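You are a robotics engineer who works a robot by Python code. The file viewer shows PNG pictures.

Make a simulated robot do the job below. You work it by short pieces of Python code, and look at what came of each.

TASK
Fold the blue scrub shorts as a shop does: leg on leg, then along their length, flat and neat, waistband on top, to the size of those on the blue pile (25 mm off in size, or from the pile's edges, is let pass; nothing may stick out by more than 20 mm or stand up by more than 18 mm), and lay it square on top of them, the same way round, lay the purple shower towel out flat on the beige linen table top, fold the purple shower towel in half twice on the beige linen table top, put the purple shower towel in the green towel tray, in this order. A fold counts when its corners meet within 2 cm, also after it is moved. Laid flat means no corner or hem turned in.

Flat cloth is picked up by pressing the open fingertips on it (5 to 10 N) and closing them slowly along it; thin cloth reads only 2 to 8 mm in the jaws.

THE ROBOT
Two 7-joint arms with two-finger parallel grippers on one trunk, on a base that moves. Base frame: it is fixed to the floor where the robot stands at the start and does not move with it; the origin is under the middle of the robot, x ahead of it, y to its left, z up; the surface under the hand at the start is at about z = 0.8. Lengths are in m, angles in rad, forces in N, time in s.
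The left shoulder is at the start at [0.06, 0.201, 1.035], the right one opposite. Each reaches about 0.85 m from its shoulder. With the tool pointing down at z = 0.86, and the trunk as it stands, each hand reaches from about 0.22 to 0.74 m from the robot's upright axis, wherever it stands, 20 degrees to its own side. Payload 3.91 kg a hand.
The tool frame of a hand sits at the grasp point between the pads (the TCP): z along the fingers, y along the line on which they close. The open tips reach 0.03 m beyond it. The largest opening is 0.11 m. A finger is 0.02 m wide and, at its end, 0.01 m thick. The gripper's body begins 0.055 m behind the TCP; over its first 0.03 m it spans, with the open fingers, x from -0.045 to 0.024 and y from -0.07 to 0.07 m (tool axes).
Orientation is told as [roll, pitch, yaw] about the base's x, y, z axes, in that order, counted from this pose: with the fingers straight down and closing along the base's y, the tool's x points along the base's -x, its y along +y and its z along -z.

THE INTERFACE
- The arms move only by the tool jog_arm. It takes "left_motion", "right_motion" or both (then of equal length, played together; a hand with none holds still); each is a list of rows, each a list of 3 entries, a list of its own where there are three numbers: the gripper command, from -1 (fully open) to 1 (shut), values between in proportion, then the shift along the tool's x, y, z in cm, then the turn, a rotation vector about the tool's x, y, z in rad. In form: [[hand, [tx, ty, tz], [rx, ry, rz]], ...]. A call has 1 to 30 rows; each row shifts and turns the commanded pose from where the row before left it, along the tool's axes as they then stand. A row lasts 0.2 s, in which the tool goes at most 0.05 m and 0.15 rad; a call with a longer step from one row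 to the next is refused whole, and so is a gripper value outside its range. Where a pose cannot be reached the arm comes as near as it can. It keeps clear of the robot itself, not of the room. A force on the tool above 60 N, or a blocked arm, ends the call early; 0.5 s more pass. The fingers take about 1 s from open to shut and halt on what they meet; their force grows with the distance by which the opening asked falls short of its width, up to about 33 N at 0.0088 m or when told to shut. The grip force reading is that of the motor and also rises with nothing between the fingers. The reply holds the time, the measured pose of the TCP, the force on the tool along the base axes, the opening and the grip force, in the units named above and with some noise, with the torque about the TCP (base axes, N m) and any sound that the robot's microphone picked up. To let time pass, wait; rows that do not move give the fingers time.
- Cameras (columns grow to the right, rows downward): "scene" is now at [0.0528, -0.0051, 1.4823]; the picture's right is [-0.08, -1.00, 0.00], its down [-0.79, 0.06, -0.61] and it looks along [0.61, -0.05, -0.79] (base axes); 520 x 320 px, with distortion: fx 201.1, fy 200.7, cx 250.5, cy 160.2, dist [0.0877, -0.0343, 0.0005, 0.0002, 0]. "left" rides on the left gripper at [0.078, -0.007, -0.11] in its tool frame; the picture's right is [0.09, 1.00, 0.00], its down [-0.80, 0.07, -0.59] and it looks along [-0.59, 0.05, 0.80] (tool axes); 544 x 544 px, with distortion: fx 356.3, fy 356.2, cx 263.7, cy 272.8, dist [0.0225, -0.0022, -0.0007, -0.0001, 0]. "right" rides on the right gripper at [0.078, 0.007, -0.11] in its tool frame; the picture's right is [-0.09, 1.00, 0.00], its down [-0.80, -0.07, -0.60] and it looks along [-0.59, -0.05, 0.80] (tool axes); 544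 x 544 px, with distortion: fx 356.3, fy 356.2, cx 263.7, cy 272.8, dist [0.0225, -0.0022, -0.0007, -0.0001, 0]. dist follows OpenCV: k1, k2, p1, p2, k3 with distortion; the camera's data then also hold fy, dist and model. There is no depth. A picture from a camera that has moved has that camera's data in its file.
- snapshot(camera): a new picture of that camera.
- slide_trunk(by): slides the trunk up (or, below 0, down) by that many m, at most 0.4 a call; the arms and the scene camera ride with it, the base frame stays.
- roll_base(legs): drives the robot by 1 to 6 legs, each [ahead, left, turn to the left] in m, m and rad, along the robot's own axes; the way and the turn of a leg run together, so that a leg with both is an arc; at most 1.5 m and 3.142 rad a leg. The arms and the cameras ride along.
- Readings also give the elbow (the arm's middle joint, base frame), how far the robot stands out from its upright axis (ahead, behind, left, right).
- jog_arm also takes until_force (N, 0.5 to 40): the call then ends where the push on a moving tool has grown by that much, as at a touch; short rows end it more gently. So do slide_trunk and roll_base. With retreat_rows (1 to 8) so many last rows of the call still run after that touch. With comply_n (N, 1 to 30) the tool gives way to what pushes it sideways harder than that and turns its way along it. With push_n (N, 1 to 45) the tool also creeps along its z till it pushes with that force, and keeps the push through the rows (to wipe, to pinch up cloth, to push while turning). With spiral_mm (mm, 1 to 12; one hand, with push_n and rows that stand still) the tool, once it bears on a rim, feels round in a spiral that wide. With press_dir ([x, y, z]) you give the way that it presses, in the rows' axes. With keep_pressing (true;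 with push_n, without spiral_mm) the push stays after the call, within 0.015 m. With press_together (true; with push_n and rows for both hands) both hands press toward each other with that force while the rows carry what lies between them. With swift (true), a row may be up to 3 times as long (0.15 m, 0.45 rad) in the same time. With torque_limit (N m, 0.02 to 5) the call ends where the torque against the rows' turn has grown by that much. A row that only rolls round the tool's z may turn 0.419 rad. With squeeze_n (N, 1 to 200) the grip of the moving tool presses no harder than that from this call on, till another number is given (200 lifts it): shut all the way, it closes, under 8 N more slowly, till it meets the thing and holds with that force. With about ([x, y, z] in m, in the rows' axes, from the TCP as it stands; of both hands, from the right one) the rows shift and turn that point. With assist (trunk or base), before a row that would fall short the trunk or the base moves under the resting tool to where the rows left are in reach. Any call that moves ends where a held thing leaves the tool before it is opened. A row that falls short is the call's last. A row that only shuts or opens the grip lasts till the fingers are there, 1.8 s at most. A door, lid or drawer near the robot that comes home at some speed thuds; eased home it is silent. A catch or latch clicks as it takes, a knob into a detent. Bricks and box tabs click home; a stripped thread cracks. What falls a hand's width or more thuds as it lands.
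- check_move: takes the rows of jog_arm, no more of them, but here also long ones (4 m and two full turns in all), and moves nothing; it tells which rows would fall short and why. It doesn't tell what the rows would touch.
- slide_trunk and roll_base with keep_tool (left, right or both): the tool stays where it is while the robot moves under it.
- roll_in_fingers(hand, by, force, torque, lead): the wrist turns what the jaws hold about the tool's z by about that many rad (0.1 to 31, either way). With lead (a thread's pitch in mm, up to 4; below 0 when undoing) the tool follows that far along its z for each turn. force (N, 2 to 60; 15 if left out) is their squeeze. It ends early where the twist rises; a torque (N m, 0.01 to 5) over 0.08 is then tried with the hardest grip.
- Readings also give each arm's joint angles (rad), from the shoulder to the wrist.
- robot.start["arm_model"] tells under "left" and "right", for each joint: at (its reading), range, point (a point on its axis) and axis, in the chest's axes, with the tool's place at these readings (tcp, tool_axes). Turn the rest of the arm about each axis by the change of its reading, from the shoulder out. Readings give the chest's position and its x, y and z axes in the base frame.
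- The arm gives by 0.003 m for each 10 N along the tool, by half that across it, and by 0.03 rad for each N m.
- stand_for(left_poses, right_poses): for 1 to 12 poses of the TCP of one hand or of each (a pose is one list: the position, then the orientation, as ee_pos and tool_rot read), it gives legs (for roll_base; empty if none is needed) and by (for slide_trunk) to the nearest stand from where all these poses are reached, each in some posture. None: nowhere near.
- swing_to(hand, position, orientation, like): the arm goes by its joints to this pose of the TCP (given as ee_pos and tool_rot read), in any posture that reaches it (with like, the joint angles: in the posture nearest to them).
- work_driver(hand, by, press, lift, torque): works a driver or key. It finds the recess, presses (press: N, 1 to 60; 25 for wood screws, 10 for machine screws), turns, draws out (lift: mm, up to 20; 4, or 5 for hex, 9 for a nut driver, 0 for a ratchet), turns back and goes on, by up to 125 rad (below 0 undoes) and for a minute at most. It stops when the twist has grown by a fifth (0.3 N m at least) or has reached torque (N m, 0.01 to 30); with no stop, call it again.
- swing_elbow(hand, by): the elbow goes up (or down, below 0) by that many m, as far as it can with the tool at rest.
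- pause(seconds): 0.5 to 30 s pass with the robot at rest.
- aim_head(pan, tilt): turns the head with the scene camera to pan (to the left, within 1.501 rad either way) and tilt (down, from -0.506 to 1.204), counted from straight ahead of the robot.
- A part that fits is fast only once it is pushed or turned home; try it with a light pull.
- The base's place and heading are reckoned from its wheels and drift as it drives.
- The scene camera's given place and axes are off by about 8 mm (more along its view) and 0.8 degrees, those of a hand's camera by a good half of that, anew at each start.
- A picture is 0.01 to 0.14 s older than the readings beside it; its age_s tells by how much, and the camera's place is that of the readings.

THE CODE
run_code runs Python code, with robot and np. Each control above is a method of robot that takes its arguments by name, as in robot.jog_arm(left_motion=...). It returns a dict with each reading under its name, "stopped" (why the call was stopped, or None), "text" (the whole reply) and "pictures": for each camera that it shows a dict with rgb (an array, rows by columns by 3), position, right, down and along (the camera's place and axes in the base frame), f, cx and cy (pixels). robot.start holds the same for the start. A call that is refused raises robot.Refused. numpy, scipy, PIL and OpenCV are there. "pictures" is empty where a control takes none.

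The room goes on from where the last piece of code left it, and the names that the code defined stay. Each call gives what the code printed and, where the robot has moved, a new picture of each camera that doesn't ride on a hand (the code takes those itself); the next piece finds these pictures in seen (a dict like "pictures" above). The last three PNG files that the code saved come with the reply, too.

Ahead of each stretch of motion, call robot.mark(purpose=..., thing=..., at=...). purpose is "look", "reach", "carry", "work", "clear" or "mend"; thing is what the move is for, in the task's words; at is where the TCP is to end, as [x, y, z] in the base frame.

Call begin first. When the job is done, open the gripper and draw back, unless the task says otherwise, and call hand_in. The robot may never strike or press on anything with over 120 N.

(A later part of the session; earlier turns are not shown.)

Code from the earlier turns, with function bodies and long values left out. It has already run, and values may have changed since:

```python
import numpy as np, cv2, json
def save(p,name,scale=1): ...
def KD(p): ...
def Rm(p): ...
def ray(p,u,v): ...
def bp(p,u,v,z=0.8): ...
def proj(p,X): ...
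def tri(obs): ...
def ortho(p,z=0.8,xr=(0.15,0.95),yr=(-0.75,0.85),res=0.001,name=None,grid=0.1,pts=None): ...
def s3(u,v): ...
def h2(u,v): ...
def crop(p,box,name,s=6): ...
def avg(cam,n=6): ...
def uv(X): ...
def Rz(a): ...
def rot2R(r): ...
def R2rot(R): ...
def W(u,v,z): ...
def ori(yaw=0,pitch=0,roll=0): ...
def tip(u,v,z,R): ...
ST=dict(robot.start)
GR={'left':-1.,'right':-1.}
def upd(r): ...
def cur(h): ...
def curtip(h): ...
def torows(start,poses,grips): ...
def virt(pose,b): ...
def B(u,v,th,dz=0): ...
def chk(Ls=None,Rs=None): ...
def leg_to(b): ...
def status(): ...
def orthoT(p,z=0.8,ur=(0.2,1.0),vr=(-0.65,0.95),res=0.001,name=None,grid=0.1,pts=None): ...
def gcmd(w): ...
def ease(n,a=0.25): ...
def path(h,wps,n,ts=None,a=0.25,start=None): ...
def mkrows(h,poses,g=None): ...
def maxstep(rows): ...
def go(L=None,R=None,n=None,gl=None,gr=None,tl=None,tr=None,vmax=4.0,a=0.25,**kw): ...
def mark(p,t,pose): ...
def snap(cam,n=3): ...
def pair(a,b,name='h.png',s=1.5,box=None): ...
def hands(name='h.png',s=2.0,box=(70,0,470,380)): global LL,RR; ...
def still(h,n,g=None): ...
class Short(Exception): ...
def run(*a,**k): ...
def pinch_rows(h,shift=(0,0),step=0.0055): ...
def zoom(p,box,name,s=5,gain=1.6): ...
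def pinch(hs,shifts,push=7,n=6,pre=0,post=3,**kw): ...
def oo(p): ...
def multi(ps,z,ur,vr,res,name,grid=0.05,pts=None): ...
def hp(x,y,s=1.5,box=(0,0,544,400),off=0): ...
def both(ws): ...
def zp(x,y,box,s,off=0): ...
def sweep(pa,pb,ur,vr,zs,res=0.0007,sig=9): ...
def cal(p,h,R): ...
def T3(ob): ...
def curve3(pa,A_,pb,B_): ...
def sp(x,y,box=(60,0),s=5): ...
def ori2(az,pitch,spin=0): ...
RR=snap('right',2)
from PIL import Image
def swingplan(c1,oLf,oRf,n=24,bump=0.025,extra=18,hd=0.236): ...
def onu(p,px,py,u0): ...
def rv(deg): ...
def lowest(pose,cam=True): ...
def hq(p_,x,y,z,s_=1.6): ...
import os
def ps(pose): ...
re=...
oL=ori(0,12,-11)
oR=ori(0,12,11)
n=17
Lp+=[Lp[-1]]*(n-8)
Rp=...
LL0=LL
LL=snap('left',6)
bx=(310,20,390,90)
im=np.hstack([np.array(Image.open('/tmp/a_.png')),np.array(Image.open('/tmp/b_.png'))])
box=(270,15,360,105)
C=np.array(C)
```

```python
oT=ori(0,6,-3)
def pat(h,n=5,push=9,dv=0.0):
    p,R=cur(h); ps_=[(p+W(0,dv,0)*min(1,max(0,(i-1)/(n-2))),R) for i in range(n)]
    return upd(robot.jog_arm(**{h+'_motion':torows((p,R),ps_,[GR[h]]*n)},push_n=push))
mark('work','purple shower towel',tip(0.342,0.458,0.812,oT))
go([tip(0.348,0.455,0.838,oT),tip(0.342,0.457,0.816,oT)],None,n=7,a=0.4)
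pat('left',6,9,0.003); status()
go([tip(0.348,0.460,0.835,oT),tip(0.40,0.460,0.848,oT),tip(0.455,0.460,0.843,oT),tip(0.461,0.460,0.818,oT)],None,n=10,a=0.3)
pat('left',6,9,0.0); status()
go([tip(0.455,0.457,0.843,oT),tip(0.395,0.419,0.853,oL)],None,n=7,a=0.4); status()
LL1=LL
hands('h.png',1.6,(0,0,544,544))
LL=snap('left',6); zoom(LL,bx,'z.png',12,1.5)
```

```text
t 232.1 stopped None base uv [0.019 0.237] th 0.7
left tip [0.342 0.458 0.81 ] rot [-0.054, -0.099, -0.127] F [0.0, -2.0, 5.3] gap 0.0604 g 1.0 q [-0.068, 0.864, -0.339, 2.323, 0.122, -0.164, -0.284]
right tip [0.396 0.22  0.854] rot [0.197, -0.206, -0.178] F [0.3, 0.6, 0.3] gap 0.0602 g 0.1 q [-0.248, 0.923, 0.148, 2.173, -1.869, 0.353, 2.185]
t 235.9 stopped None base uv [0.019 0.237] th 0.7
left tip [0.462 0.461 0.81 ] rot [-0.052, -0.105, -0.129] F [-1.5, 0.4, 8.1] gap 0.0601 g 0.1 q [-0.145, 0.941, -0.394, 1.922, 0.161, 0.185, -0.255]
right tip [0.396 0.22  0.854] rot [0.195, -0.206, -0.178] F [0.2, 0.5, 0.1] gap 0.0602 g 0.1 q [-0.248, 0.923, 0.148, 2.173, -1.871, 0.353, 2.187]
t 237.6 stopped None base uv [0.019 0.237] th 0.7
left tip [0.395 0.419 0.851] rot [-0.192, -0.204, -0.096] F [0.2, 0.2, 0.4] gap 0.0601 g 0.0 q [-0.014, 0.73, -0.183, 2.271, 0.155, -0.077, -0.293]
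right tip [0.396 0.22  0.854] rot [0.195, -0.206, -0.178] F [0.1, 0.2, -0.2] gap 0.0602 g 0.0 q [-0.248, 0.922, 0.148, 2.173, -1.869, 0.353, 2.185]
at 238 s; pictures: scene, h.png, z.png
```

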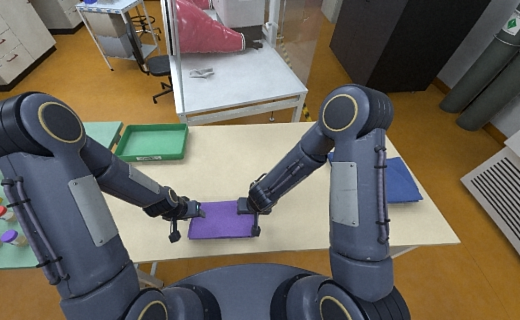

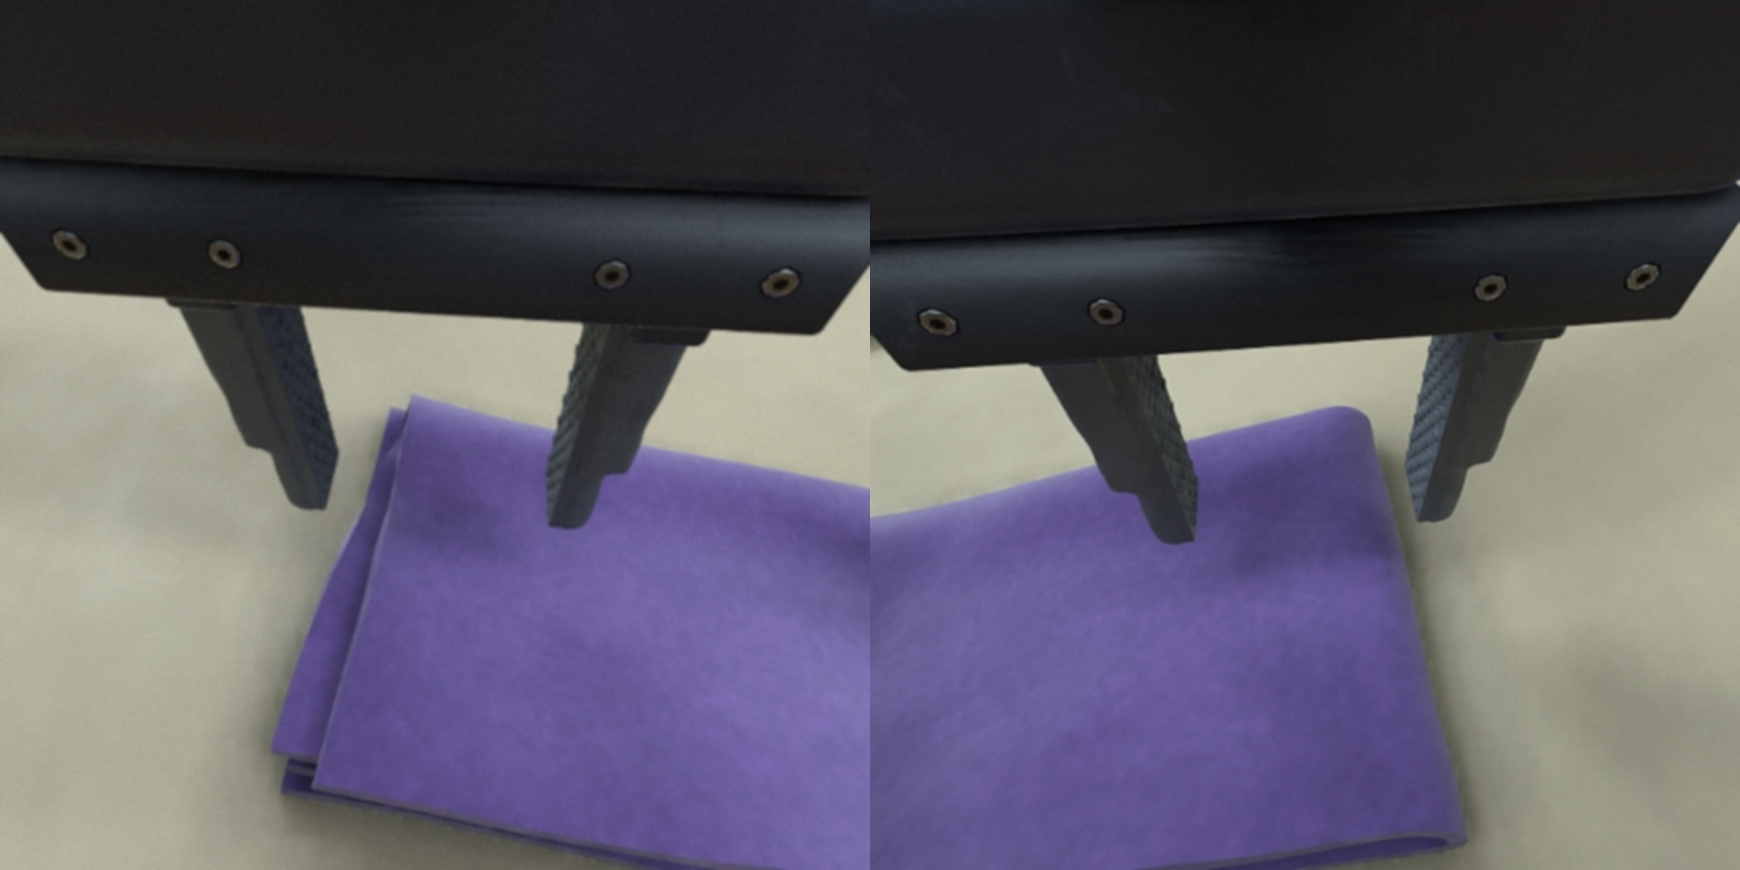

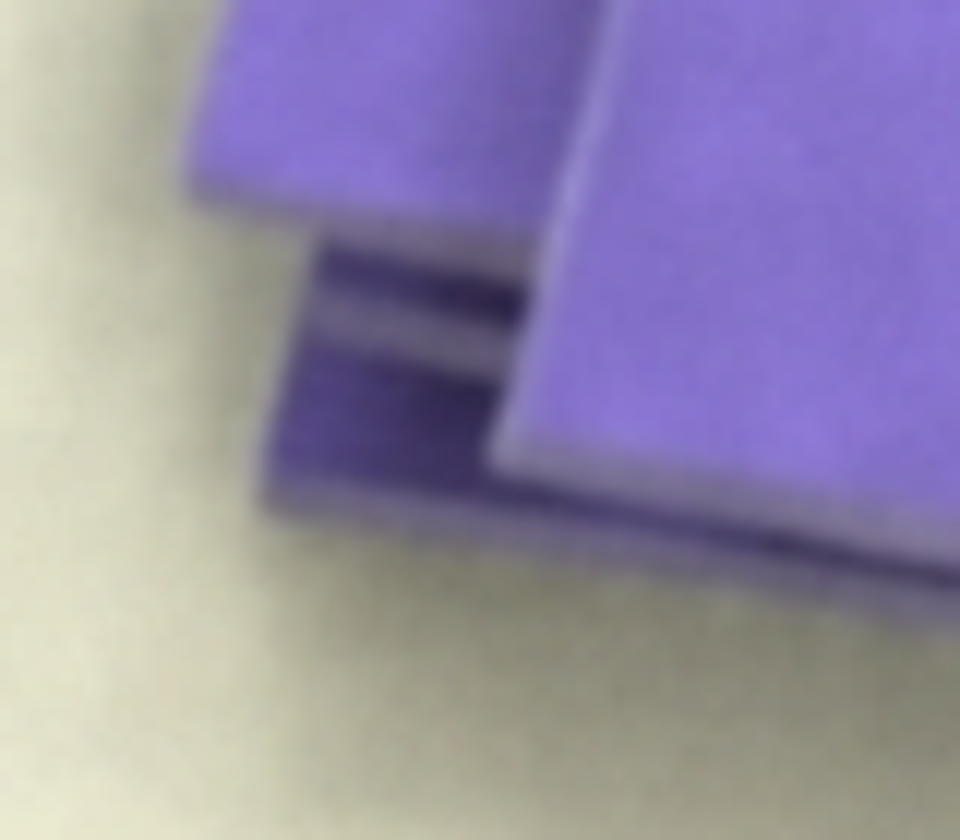

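```python
oL=ori(0,12,-8); oR=ori(0,12,8)
mark('reach','purple shower towel',tip(0.395,0.419,0.81,oL))
go([tip(0.396,0.420,0.815,oL)],[tip(0.396,0.220,0.815,oR)],n=5,a=0.4)
def pinch2(hs,dirs,w1,push,n,pre,post,k=0.48):
    m={}
    for h,s_ in zip(hs,dirs):
        w0=ST[h+'_finger_gap']; p,R=cur(h); d=W(s_[0],s_[1],0)
        ws=list(np.linspace(w0,w1-0.004,n+1)[1:])+[0]*post
        sh=[0]*pre+[0]+[k*(w0-max(w,w1)) for w in ws[:-1]]
        m[h+'_motion']=torows((p,R),[(p+d*f,R) for f in sh],[GR[h]]*pre+[gcmd(w) for w in ws]); GR[h]=1.
    return upd(robot.jog_arm(**m,push_n=push))
mark('work','purple shower towel',tip(0.396,0.402,0.808,oL))
r=pinch2(['left','right'],[(0,-1),(0,1)],0.021,9,8,4,4); status()
hands('h.png',1.6,(0,0,544,544))
```

```text
t 243.0 stopped None base uv [0.019 0.237] th 0.7
left tip [0.398 0.399 0.814] rot [-0.152, -0.211, -0.105] F [0.8, -2.8, 11.3] gap 0.0137 g 32.3 q [-0.08, 0.899, -0.19, 2.229, 0.204, -0.202, -0.26]
right tip [0.397 0.242 0.812] rot [0.152, -0.206, -0.166] F [0.4, 2.7, 11.1] gap 0.014 g 31.8 q [-0.26, 1.098, 0.183, 2.073, -1.929, 0.452, 2.255]
at 243 s; pictures: scene, h.png
```

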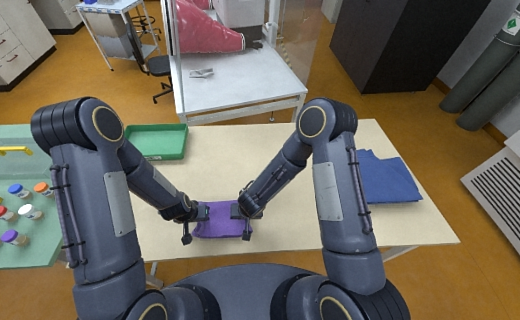

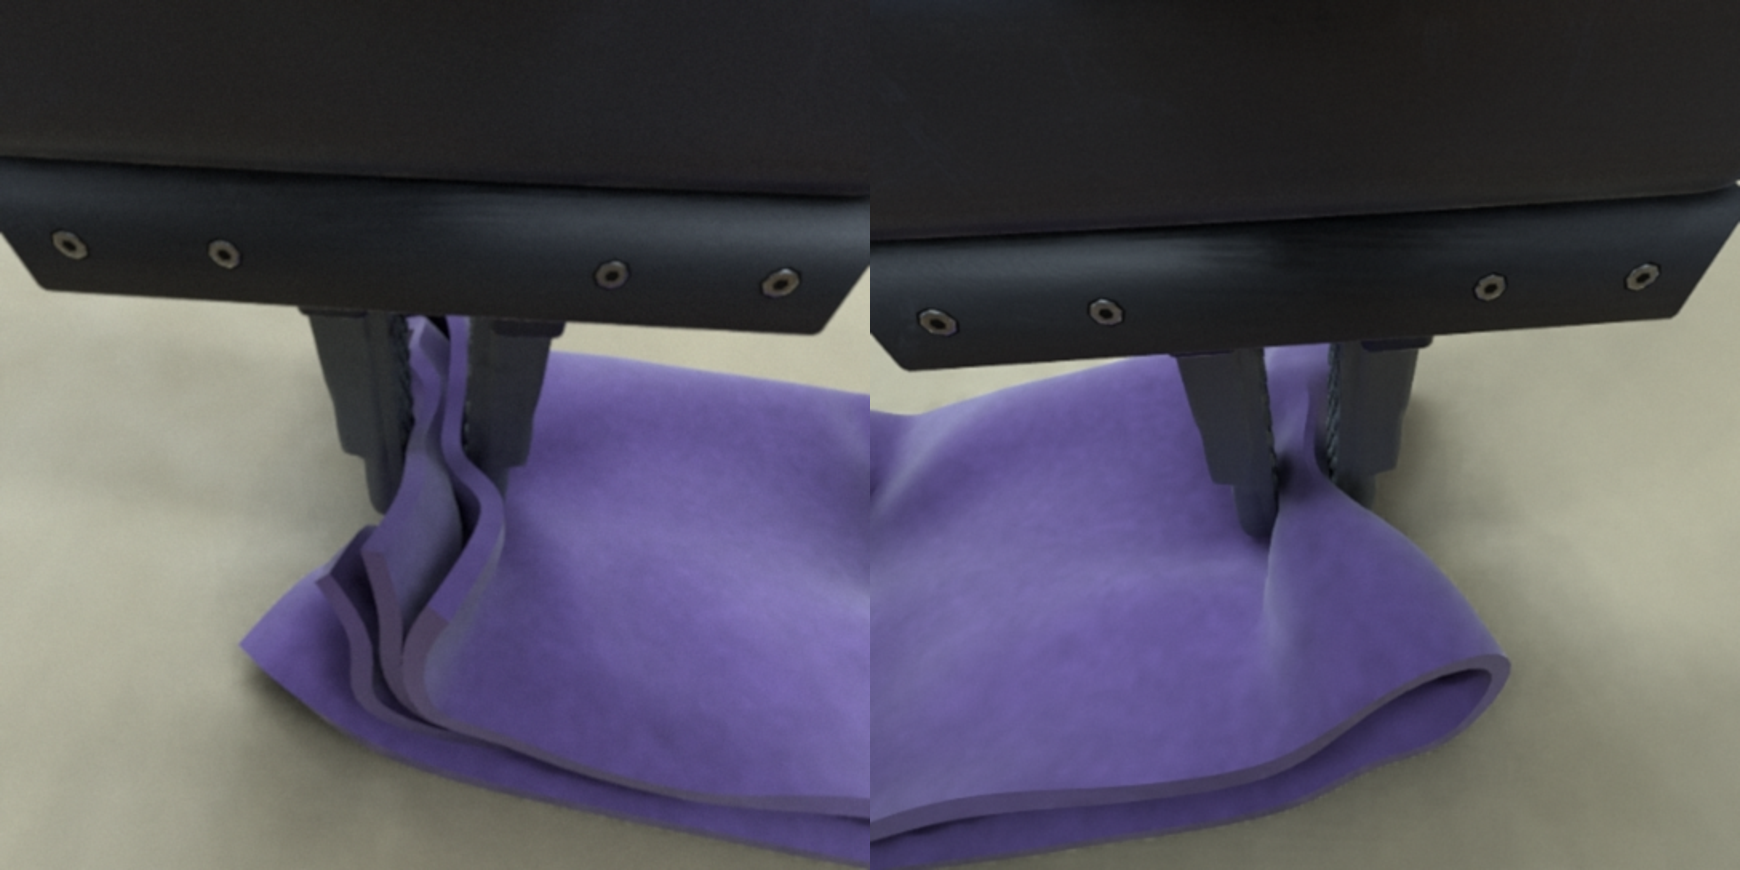

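```python
mark('carry','purple shower towel',tip(0.81,0.755,0.82,ori(0,28,-10)))
go([tip(0.402,0.402,0.86,oL)],[tip(0.402,0.239,0.86,oR)],n=6,a=0.4); status()
hands('h.png',1.6,(0,0,544,544))
s=snap('scene',4); Image.fromarray(np.clip(s['rgb'][180:260,165:285].astype(float)*1.1,0,255).astype(np.uint8)).resize((120*12,80*12),Image.BICUBIC).save('sc.png')
```

```text
t 244.6 stopped None base uv [0.019 0.237] th 0.7
left tip [0.401 0.4   0.856] rot [-0.143, -0.204, -0.106] F [-0.7, -8.0, 0.1] gap 0.013 g 29.6 q [-0.216, 0.761, -0.284, 2.257, 0.25, -0.063, -0.257]
right tip [0.402 0.241 0.857] rot [0.145, -0.208, -0.154] F [1.5, 8.0, -0.9] gap 0.0133 g 28.5 q [-0.309, 0.953, 0.182, 2.101, -1.634, 0.421, 1.998]
at 245 s; pictures: scene, h.png, sc.png
```

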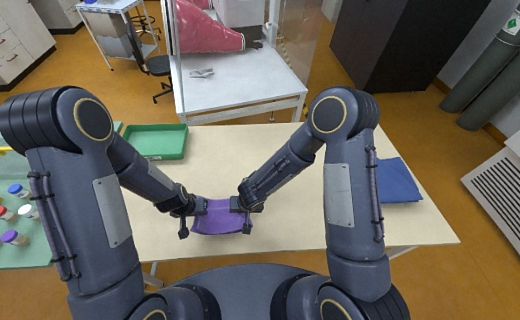

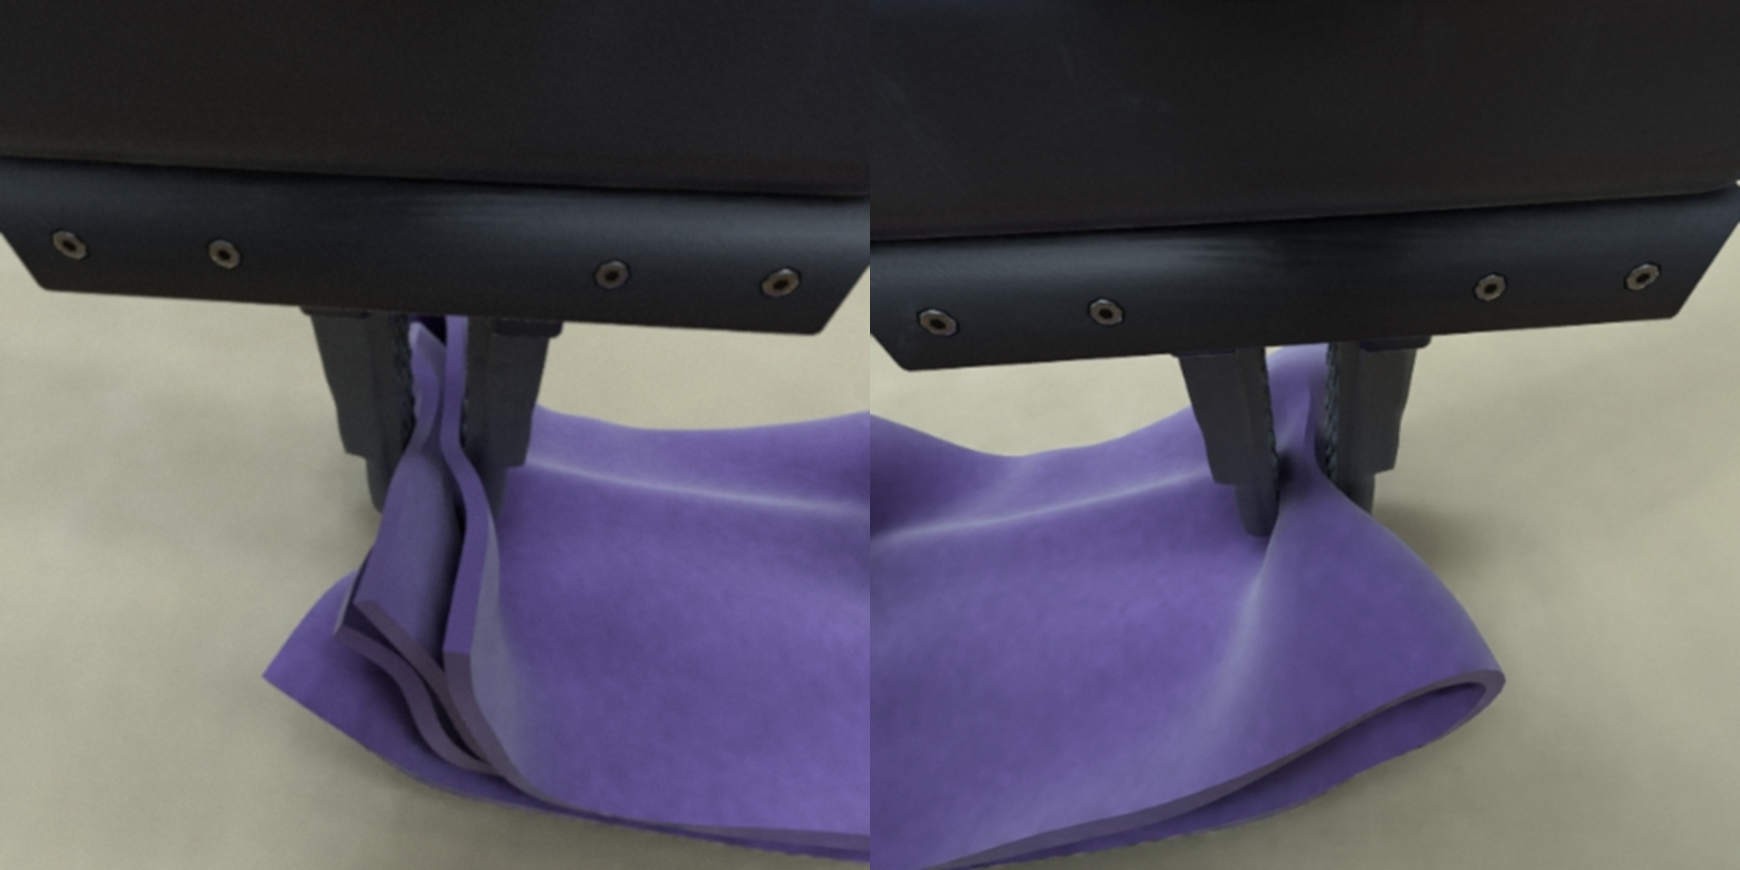

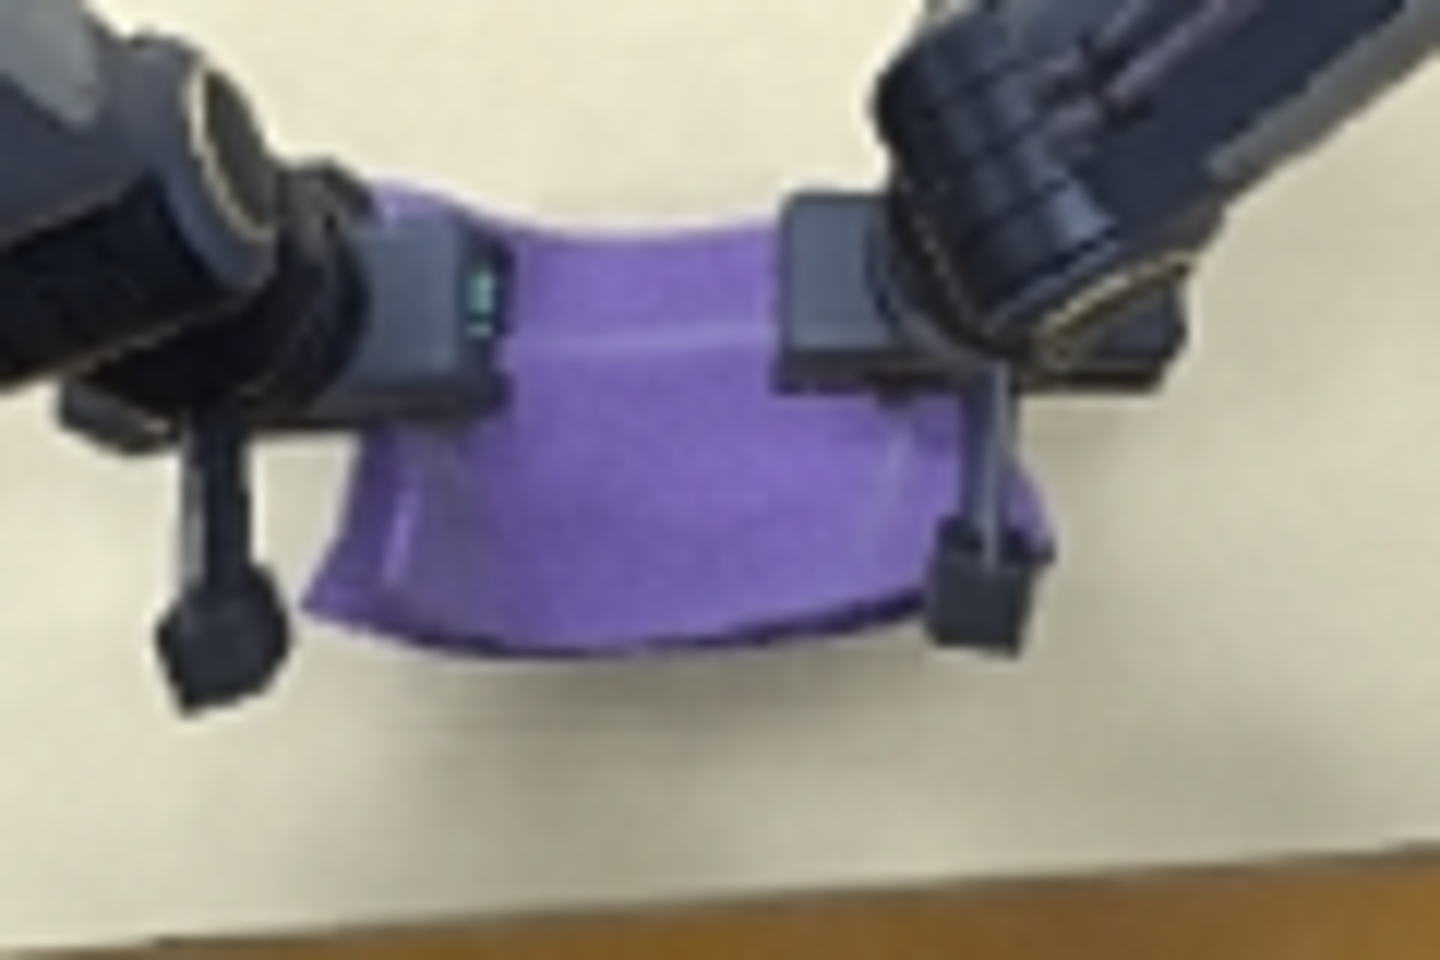

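```python
for bb in [(0.03,0.44,6,0),(0.035,0.44,8,0),(0.035,0.455,6,0),(0.035,0.42,8,0)]:
    b=B(*bb)
    for pp in (28,32,36):
        Ls=[tip(0.70,0.72,0.93,ori(0,pp,-8)),tip(0.815,0.75,0.90,ori(0,pp,-8)),tip(0.815,0.75,0.815,ori(0,pp,-8))]
        Rs=[tip(0.70,0.566,0.93,ori(0,pp,14)),tip(0.815,0.596,0.90,ori(0,pp,14)),tip(0.815,0.596,0.815,ori(0,pp,14))]
        t=chk([virt(p,b) for p in Ls],[virt(p,b) for p in Rs])
        print(bb,pp,'OK' if 'every row' in t else [(l[:5],re.findall(r'rows? [\d\-, to]+',l)[:1],re.findall(r'short by [\d.]+',l)) for l in t.split('\n')])
```

```text
(0.03, 0.44, 6, 0) 28 [('left ', ['row 3 '], ['short by 0.043']), ('right', ['row 2, 3 '], ['short by 0.014'])]
(0.03, 0.44, 6, 0) 32 [('right', ['row 3 '], ['short by 0.075'])]
(0.03, 0.44, 6, 0) 36 [('right', ['row 3 '], ['short by 0.011'])]
(0.035, 0.44, 8, 0) 28 [('left ', ['row 3 '], ['short by 0.053']), ('right', ['row 3 '], ['short by 0.064'])]
(0.035, 0.44, 8, 0) 32 OK
(0.035, 0.44, 8, 0) 36 OK
(0.035, 0.455, 6, 0) 28 [('right', ['row 3 '], ['short by 0.075'])]
(0.035, 0.455, 6, 0) 32 OK
(0.035, 0.455, 6, 0) 36 OK
(0.035, 0.42, 8, 0) 28 [('left ', ['row 2, 3 '], ['short by 0.005']), ('right', ['row 2, 3 '], ['short by 0.011'])]
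(0.035, 0.42, 8, 0) 32 [('right', ['row 3 '], ['short by 0.053'])]
(0.035, 0.42, 8, 0) 36 [('right', ['row 3 '], ['short by 0.007'])]
at 245 s; pictures: scene
```

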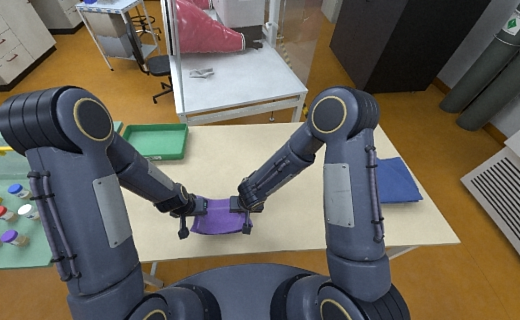

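```python
for bb in [(0.033,0.45,7,0),(0.033,0.46,7,0),(0.035,0.46,8.5,0)]:
    b=B(*bb)
    for pp in (28,31,34):
        Ls=[tip(0.55,0.66,0.93,ori(0,20,-8)),tip(0.70,0.72,0.93,ori(0,pp,-8)),tip(0.815,0.75,0.915,ori(0,pp,-5))]
        Rs=[tip(0.55,0.506,0.93,ori(0,20,8)),tip(0.70,0.566,0.93,ori(0,pp,10)),tip(0.815,0.596,0.915,ori(0,pp,10))]
        t=chk([virt(p,b) for p in Ls],[virt(p,b) for p in Rs])
        print(bb,pp,'OK' if 'every row' in t else [(l[:5],re.findall(r'rows? [\d\-, to]+',l)[:1],re.findall(r'short by [\d.]+',l)) for l in t.split('\n')])
```

```text
(0.033, 0.45, 7, 0) 28 [('right', ['row 3 '], ['short by 0.008'])]
(0.033, 0.45, 7, 0) 31 OK
(0.033, 0.45, 7, 0) 34 OK
(0.033, 0.46, 7, 0) 28 [('right', ['row 3 '], ['short by 0.003'])]
(0.033, 0.46, 7, 0) 31 OK
(0.033, 0.46, 7, 0) 34 OK
(0.035, 0.46, 8.5, 0) 28 OK
(0.035, 0.46, 8.5, 0) 31 OK
(0.035, 0.46, 8.5, 0) 34 OK
at 245 s; pictures: scene
```

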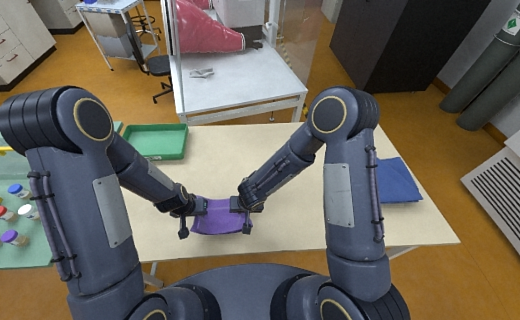

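```python
go([tip(0.415,0.396,0.875,ori(0,13,-8)),tip(0.50,0.396,0.925,ori(0,18,-8))],[tip(0.415,0.245,0.875,ori(0,13,8)),tip(0.50,0.245,0.925,ori(0,18,8))],n=8,a=0.4); status()
b=B(0.033,0.45,8)
r=upd(robot.roll_base(legs=[leg_to(b)])); status(); print(r['text'][:200])
hands('h.png',1.6,(0,0,544,544))
s=snap('scene',4); Image.fromarray(s['rgb']).resize((1560,960),Image.LANCZOS).save('sc.png')
```

```text
t 246.7 stopped None base uv [0.019 0.237] th 0.7
left tip [0.5   0.397 0.925] rot [-0.141, -0.309, -0.087] F [-0.3, -3.8, 0.5] gap 0.0127 g 29.1 q [-0.422, 0.682, -0.463, 2.014, 0.271, 0.204, -0.202]
right tip [0.5   0.242 0.925] rot [0.14, -0.309, -0.181] F [1.1, 3.7, -0.6] gap 0.0131 g 28.4 q [-0.218, 0.853, 0.286, 1.874, -1.246, 0.562, 1.494]
t 248.7 stopped None base uv [0.032 0.449] th 8.3
left tip [0.489 0.67  0.925] rot [-0.143, -0.311, 0.042] F [0.2, -4.0, 0.2] gap 0.0127 g 28.5 q [-0.417, 0.682, -0.459, 2.011, 0.267, 0.204, -0.206]
right tip [0.508 0.516 0.925] rot [0.14, -0.309, -0.052] F [0.5, 4.5, -0.6] gap 0.013 g 27.8 q [-0.218, 0.853, 0.286, 1.874, -1.246, 0.562, 1.499]
clock: 248.7
left_ee_pos: [0.5647, 0.6023, 0.9536]
left_tool_rot: [-0.143, -0.311, 0.042]
left_force: [0.2, -4.0, 0.2]
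left_ft_torque: [-0.11, 0.03, -0.2]
left_finger_gap: 0.0127
left_grasp_force: 28.
at 249 s; pictures: scene, h.png, sc.png
```

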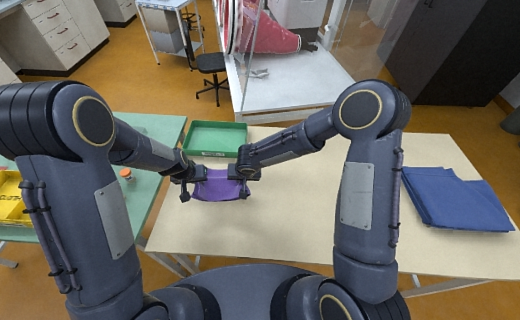

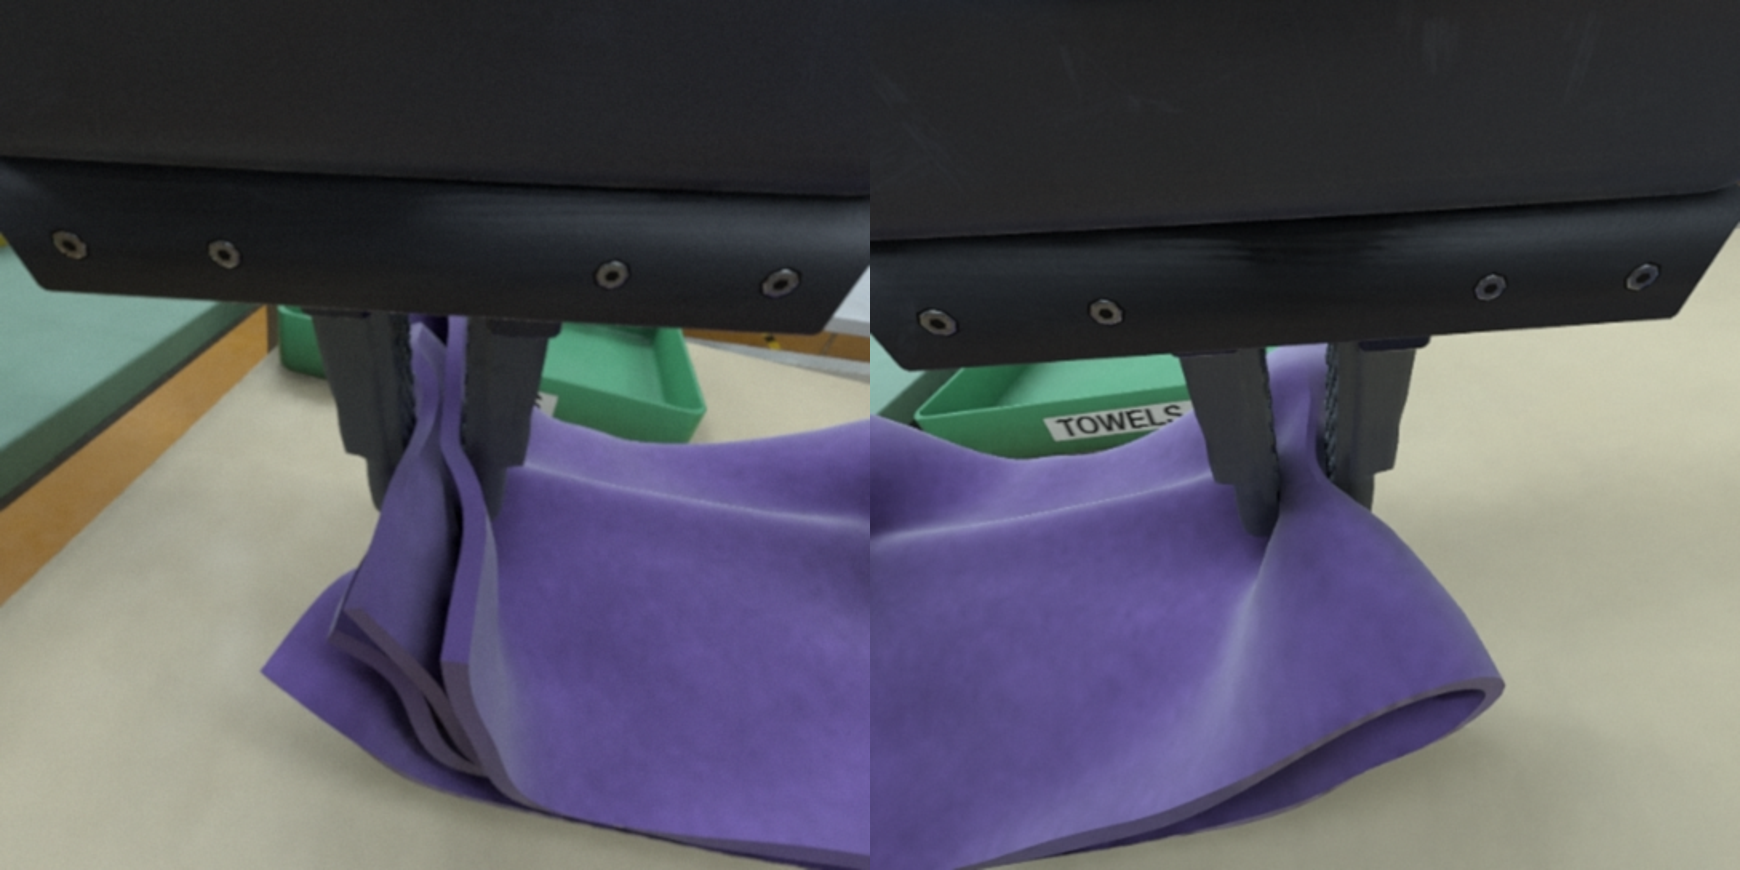

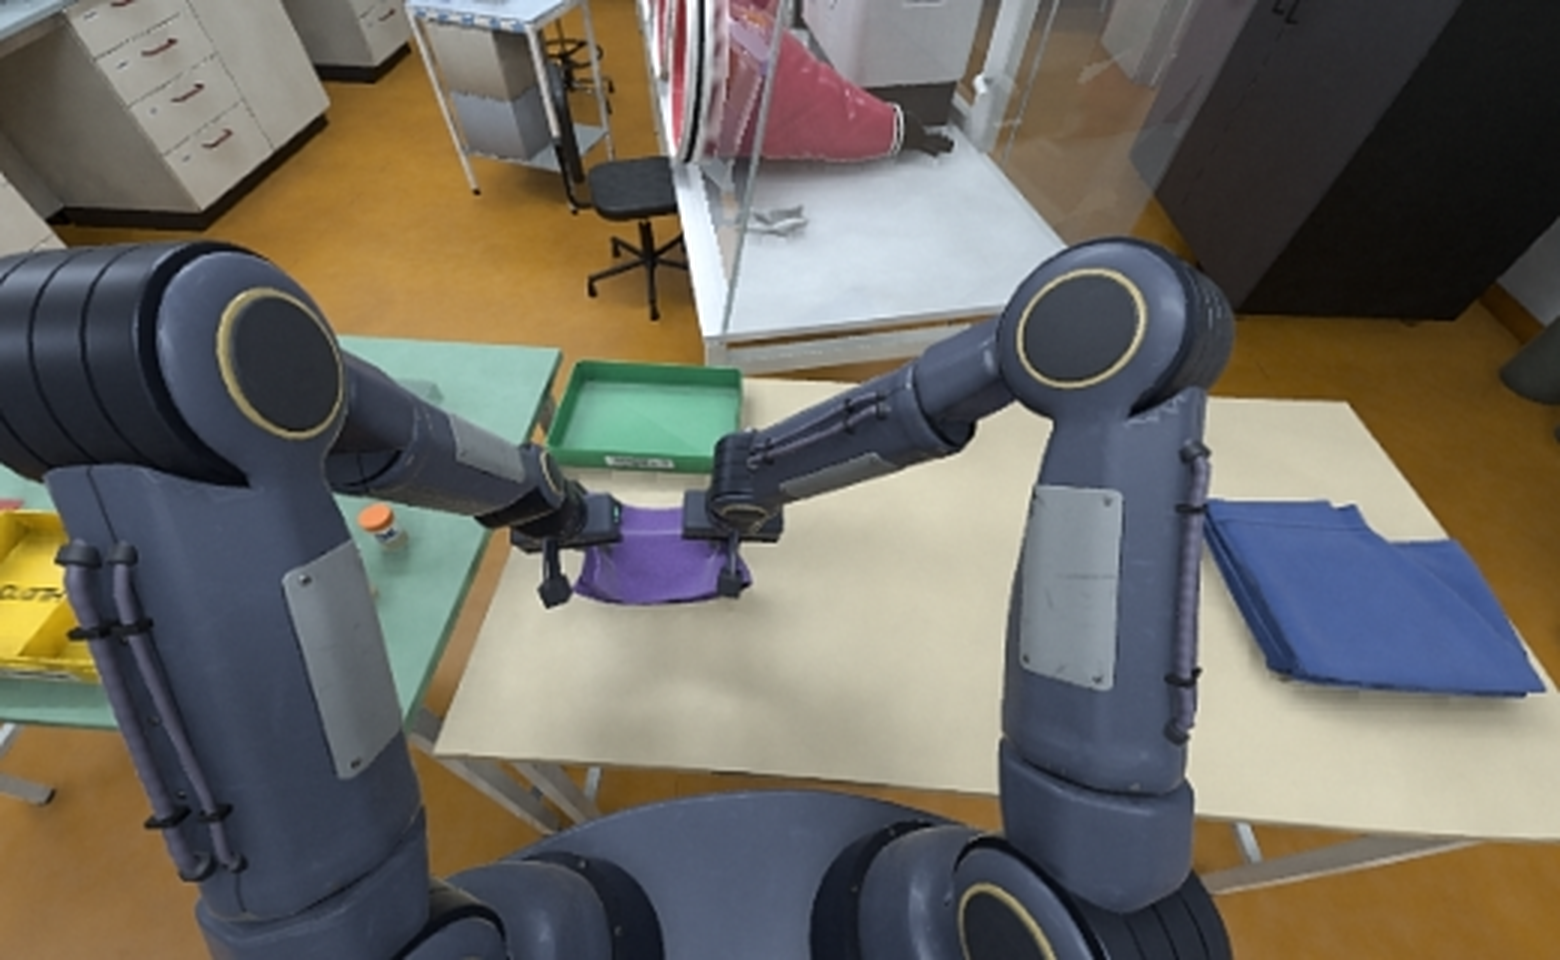

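```python
def hp2(p_,x,y):
    if p_ is RR: x-=544*1.6
    return (p_,543.5-(x+.5)/1.6,543.5-(y+.5)/1.6)
print('NL rim',T3([hp2(LL,280,313),hp2(RR,916,414),(s,548/3-1/3,449/3-1/3)]))
print('NR bottom',hq(LL,689,441,0.801),'NL bottom',hq(LL,284,366,0.801))
for z in (0.845,0.85,0.855): print(z,'NR rim',hq(LL,705,411,z),'NL rim',hq(RR,916,414,z),hq(LL,280,313,z))
orthoT(s,0.85,(0.62,1.02),(0.45,0.92),0.0005,'o.png',0.05)
```

```text
NL rim (array([0.705, 0.817, 0.851]), [array([-3.5,  0.4]), array([ 2.7, -4.3]), array([-0.2, -0.6])])
NR bottom [0.757 0.514 0.801] NL bottom [0.716 0.824 0.801]
0.845 NR rim [0.727 0.525 0.845] NL rim [0.724 0.831 0.845] [0.713 0.825 0.845]
0.85 NR rim [0.717 0.529 0.85 ] NL rim [0.716 0.822 0.85 ] [0.704 0.821 0.85 ]
0.855 NR rim [0.708 0.533 0.855] NL rim [0.707 0.813 0.855] [0.695 0.816 0.855]
at 249 s; pictures: o.png
```

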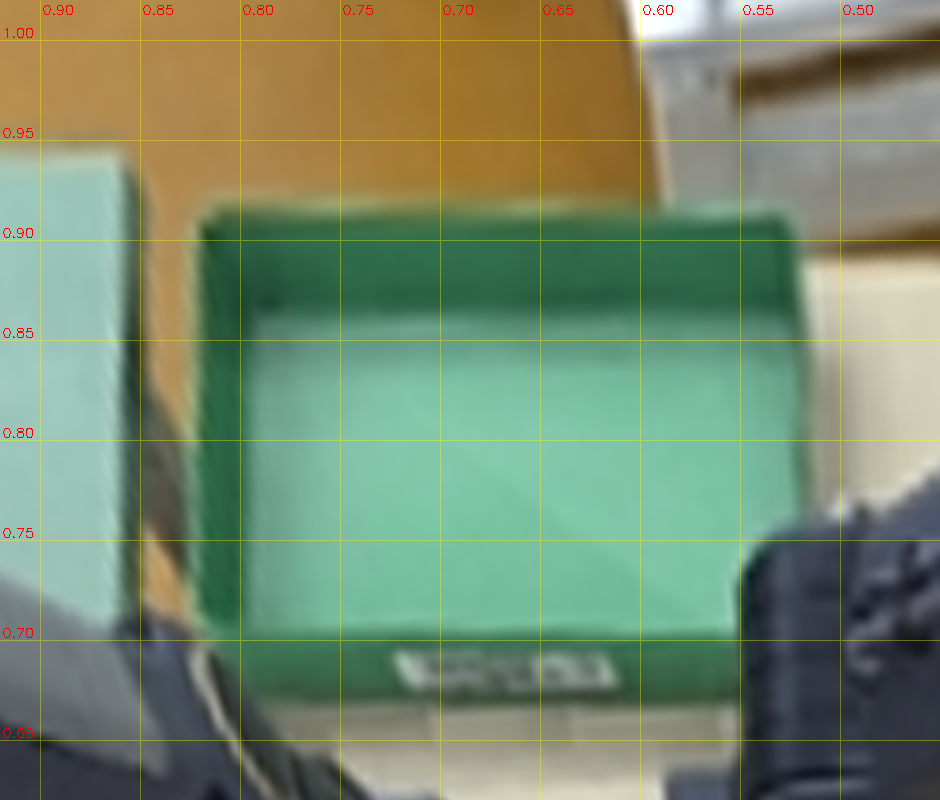

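```python
vc=0.673; hd=0.0762
oL=ori(0,29,-6); oR=ori(0,29,9)
Lw=[tip(0.812,vc+hd,0.92,oL)]; Rw=[tip(0.812,vc-hd,0.92,oR)]
go(Lw,Rw,n=14,a=0.35); status()
hands('h.png',1.6,(0,0,544,544))
s=snap('scene',4); Image.fromarray(s['rgb'][90:200,140:300]).resize((1440,990),Image.BICUBIC).save('sc.png')
def bodypts(h):
    p,R=cur(h); return np.array([uv(p+R@np.array(q)) for q in [(0.024,-0.07,-0.055),(0.024,0.07,-0.055),(0.024,-0.07,-0.085),(0.024,0.07,-0.085),(0.1,0,-0.1)]])
print(np.round(bodypts('left'),3),np.round(bodypts('right'),3))
```

```text
t 252.5 stopped None base uv [0.032 0.449] th 8.2
left tip [0.812 0.75  0.921] rot [-0.126, -0.499, -0.071] F [-0.1, -0.8, 0.4] gap 0.0126 g 27.7 q [-0.01, 1.435, -0.342, 0.319, 0.218, 0.908, -0.246]
right tip [0.812 0.597 0.92 ] rot [0.178, -0.501, -0.216] F [0.6, 1.4, -1.0] gap 0.013 g 27.1 q [-0.311, 1.696, 0.473, 0.038, -0.942, 1.014, 0.583]
[[0.75  0.687 0.991]
 [0.75  0.826 0.975]
 [0.735 0.69  1.017]
 [0.735 0.829 1.002]
 [0.661 0.756 0.986]] [[0.75  0.518 0.971]
 [0.749 0.657 0.992]
 [0.735 0.514 0.996]
 [0.735 0.652 1.018]
 [0.661 0.587 0.984]]
at 253 s; pictures: scene, h.png, sc.png
```

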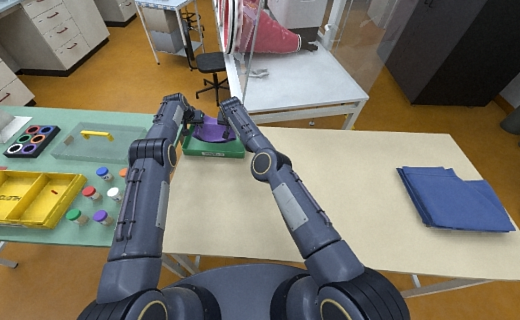

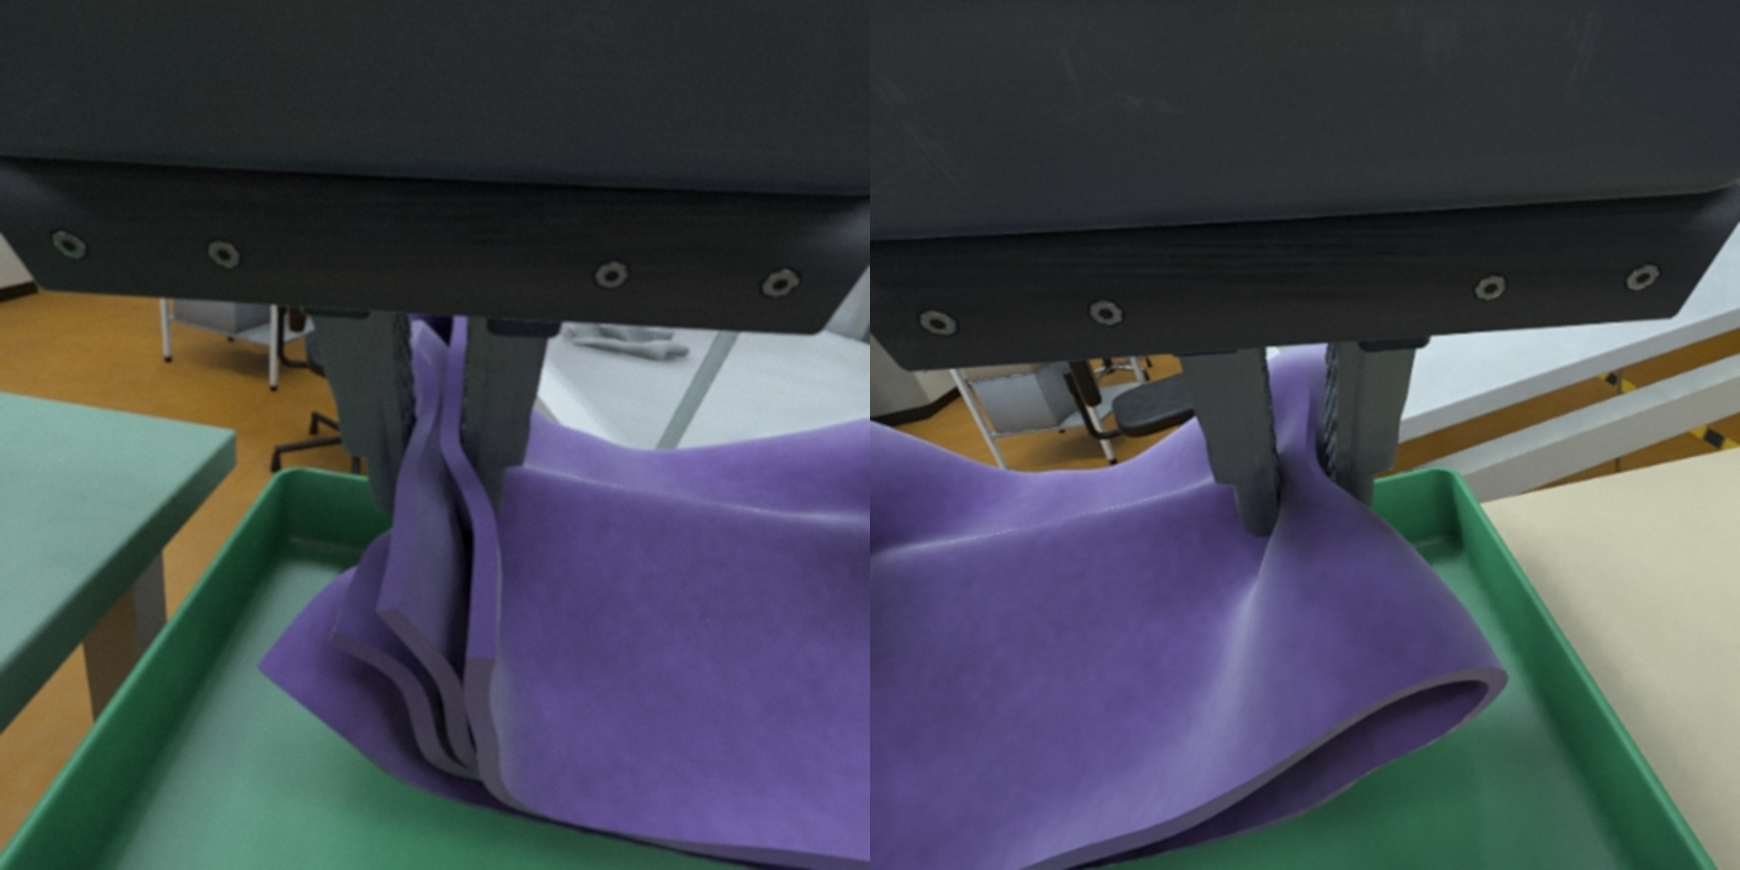

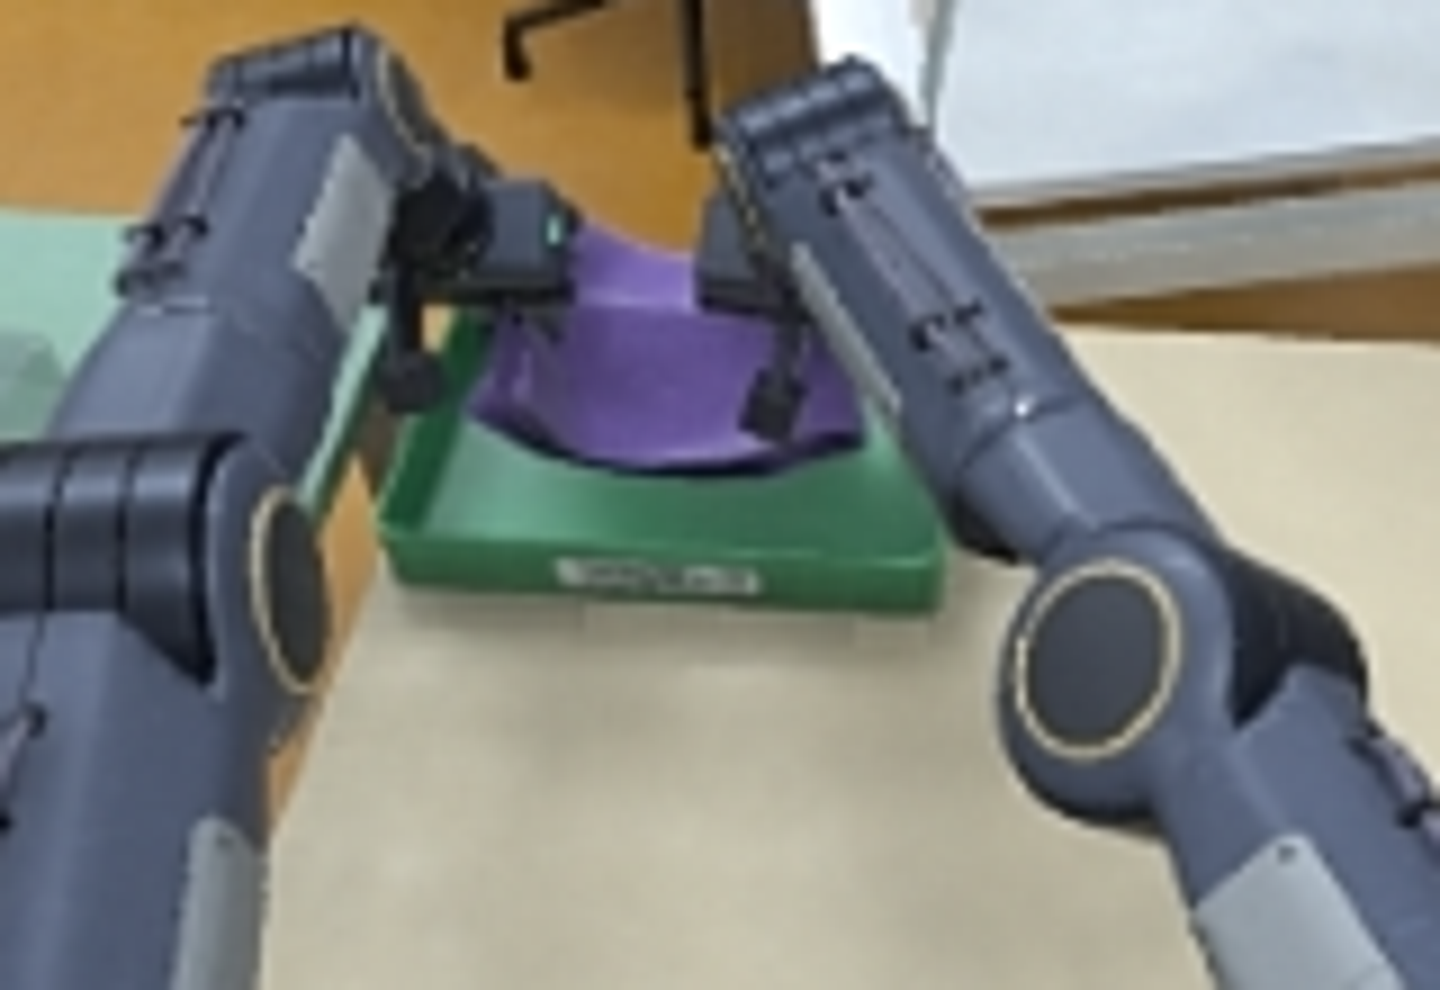

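```python
mark('carry','purple shower towel',tip(0.812,0.75,0.823,oL))
r=upd(robot.slide_trunk(by=-0.097)); status()
hands('h.png',1.6,(0,0,544,544))
s=snap('scene',4); Image.fromarray(s['rgb'][80:190,130:290]).resize((1440,990),Image.BICUBIC).save('sc.png')
```

```text
t 254.4 stopped None base uv [0.032 0.449] th 8.2
left tip [0.812 0.75  0.826] rot [-0.126, -0.501, -0.071] F [-0.1, -0.6, 3.7] gap 0.0126 g 28.4 q [-0.012, 1.443, -0.386, 0.307, 0.267, 0.915, -0.255]
right tip [0.812 0.596 0.824] rot [0.18, -0.503, -0.222] F [1.0, 0.9, 2.0] gap 0.013 g 27.8 q [-0.312, 1.705, 0.504, 0.023, -0.97, 1.016, 0.581]
at 255 s; pictures: scene, h.png, sc.png
```

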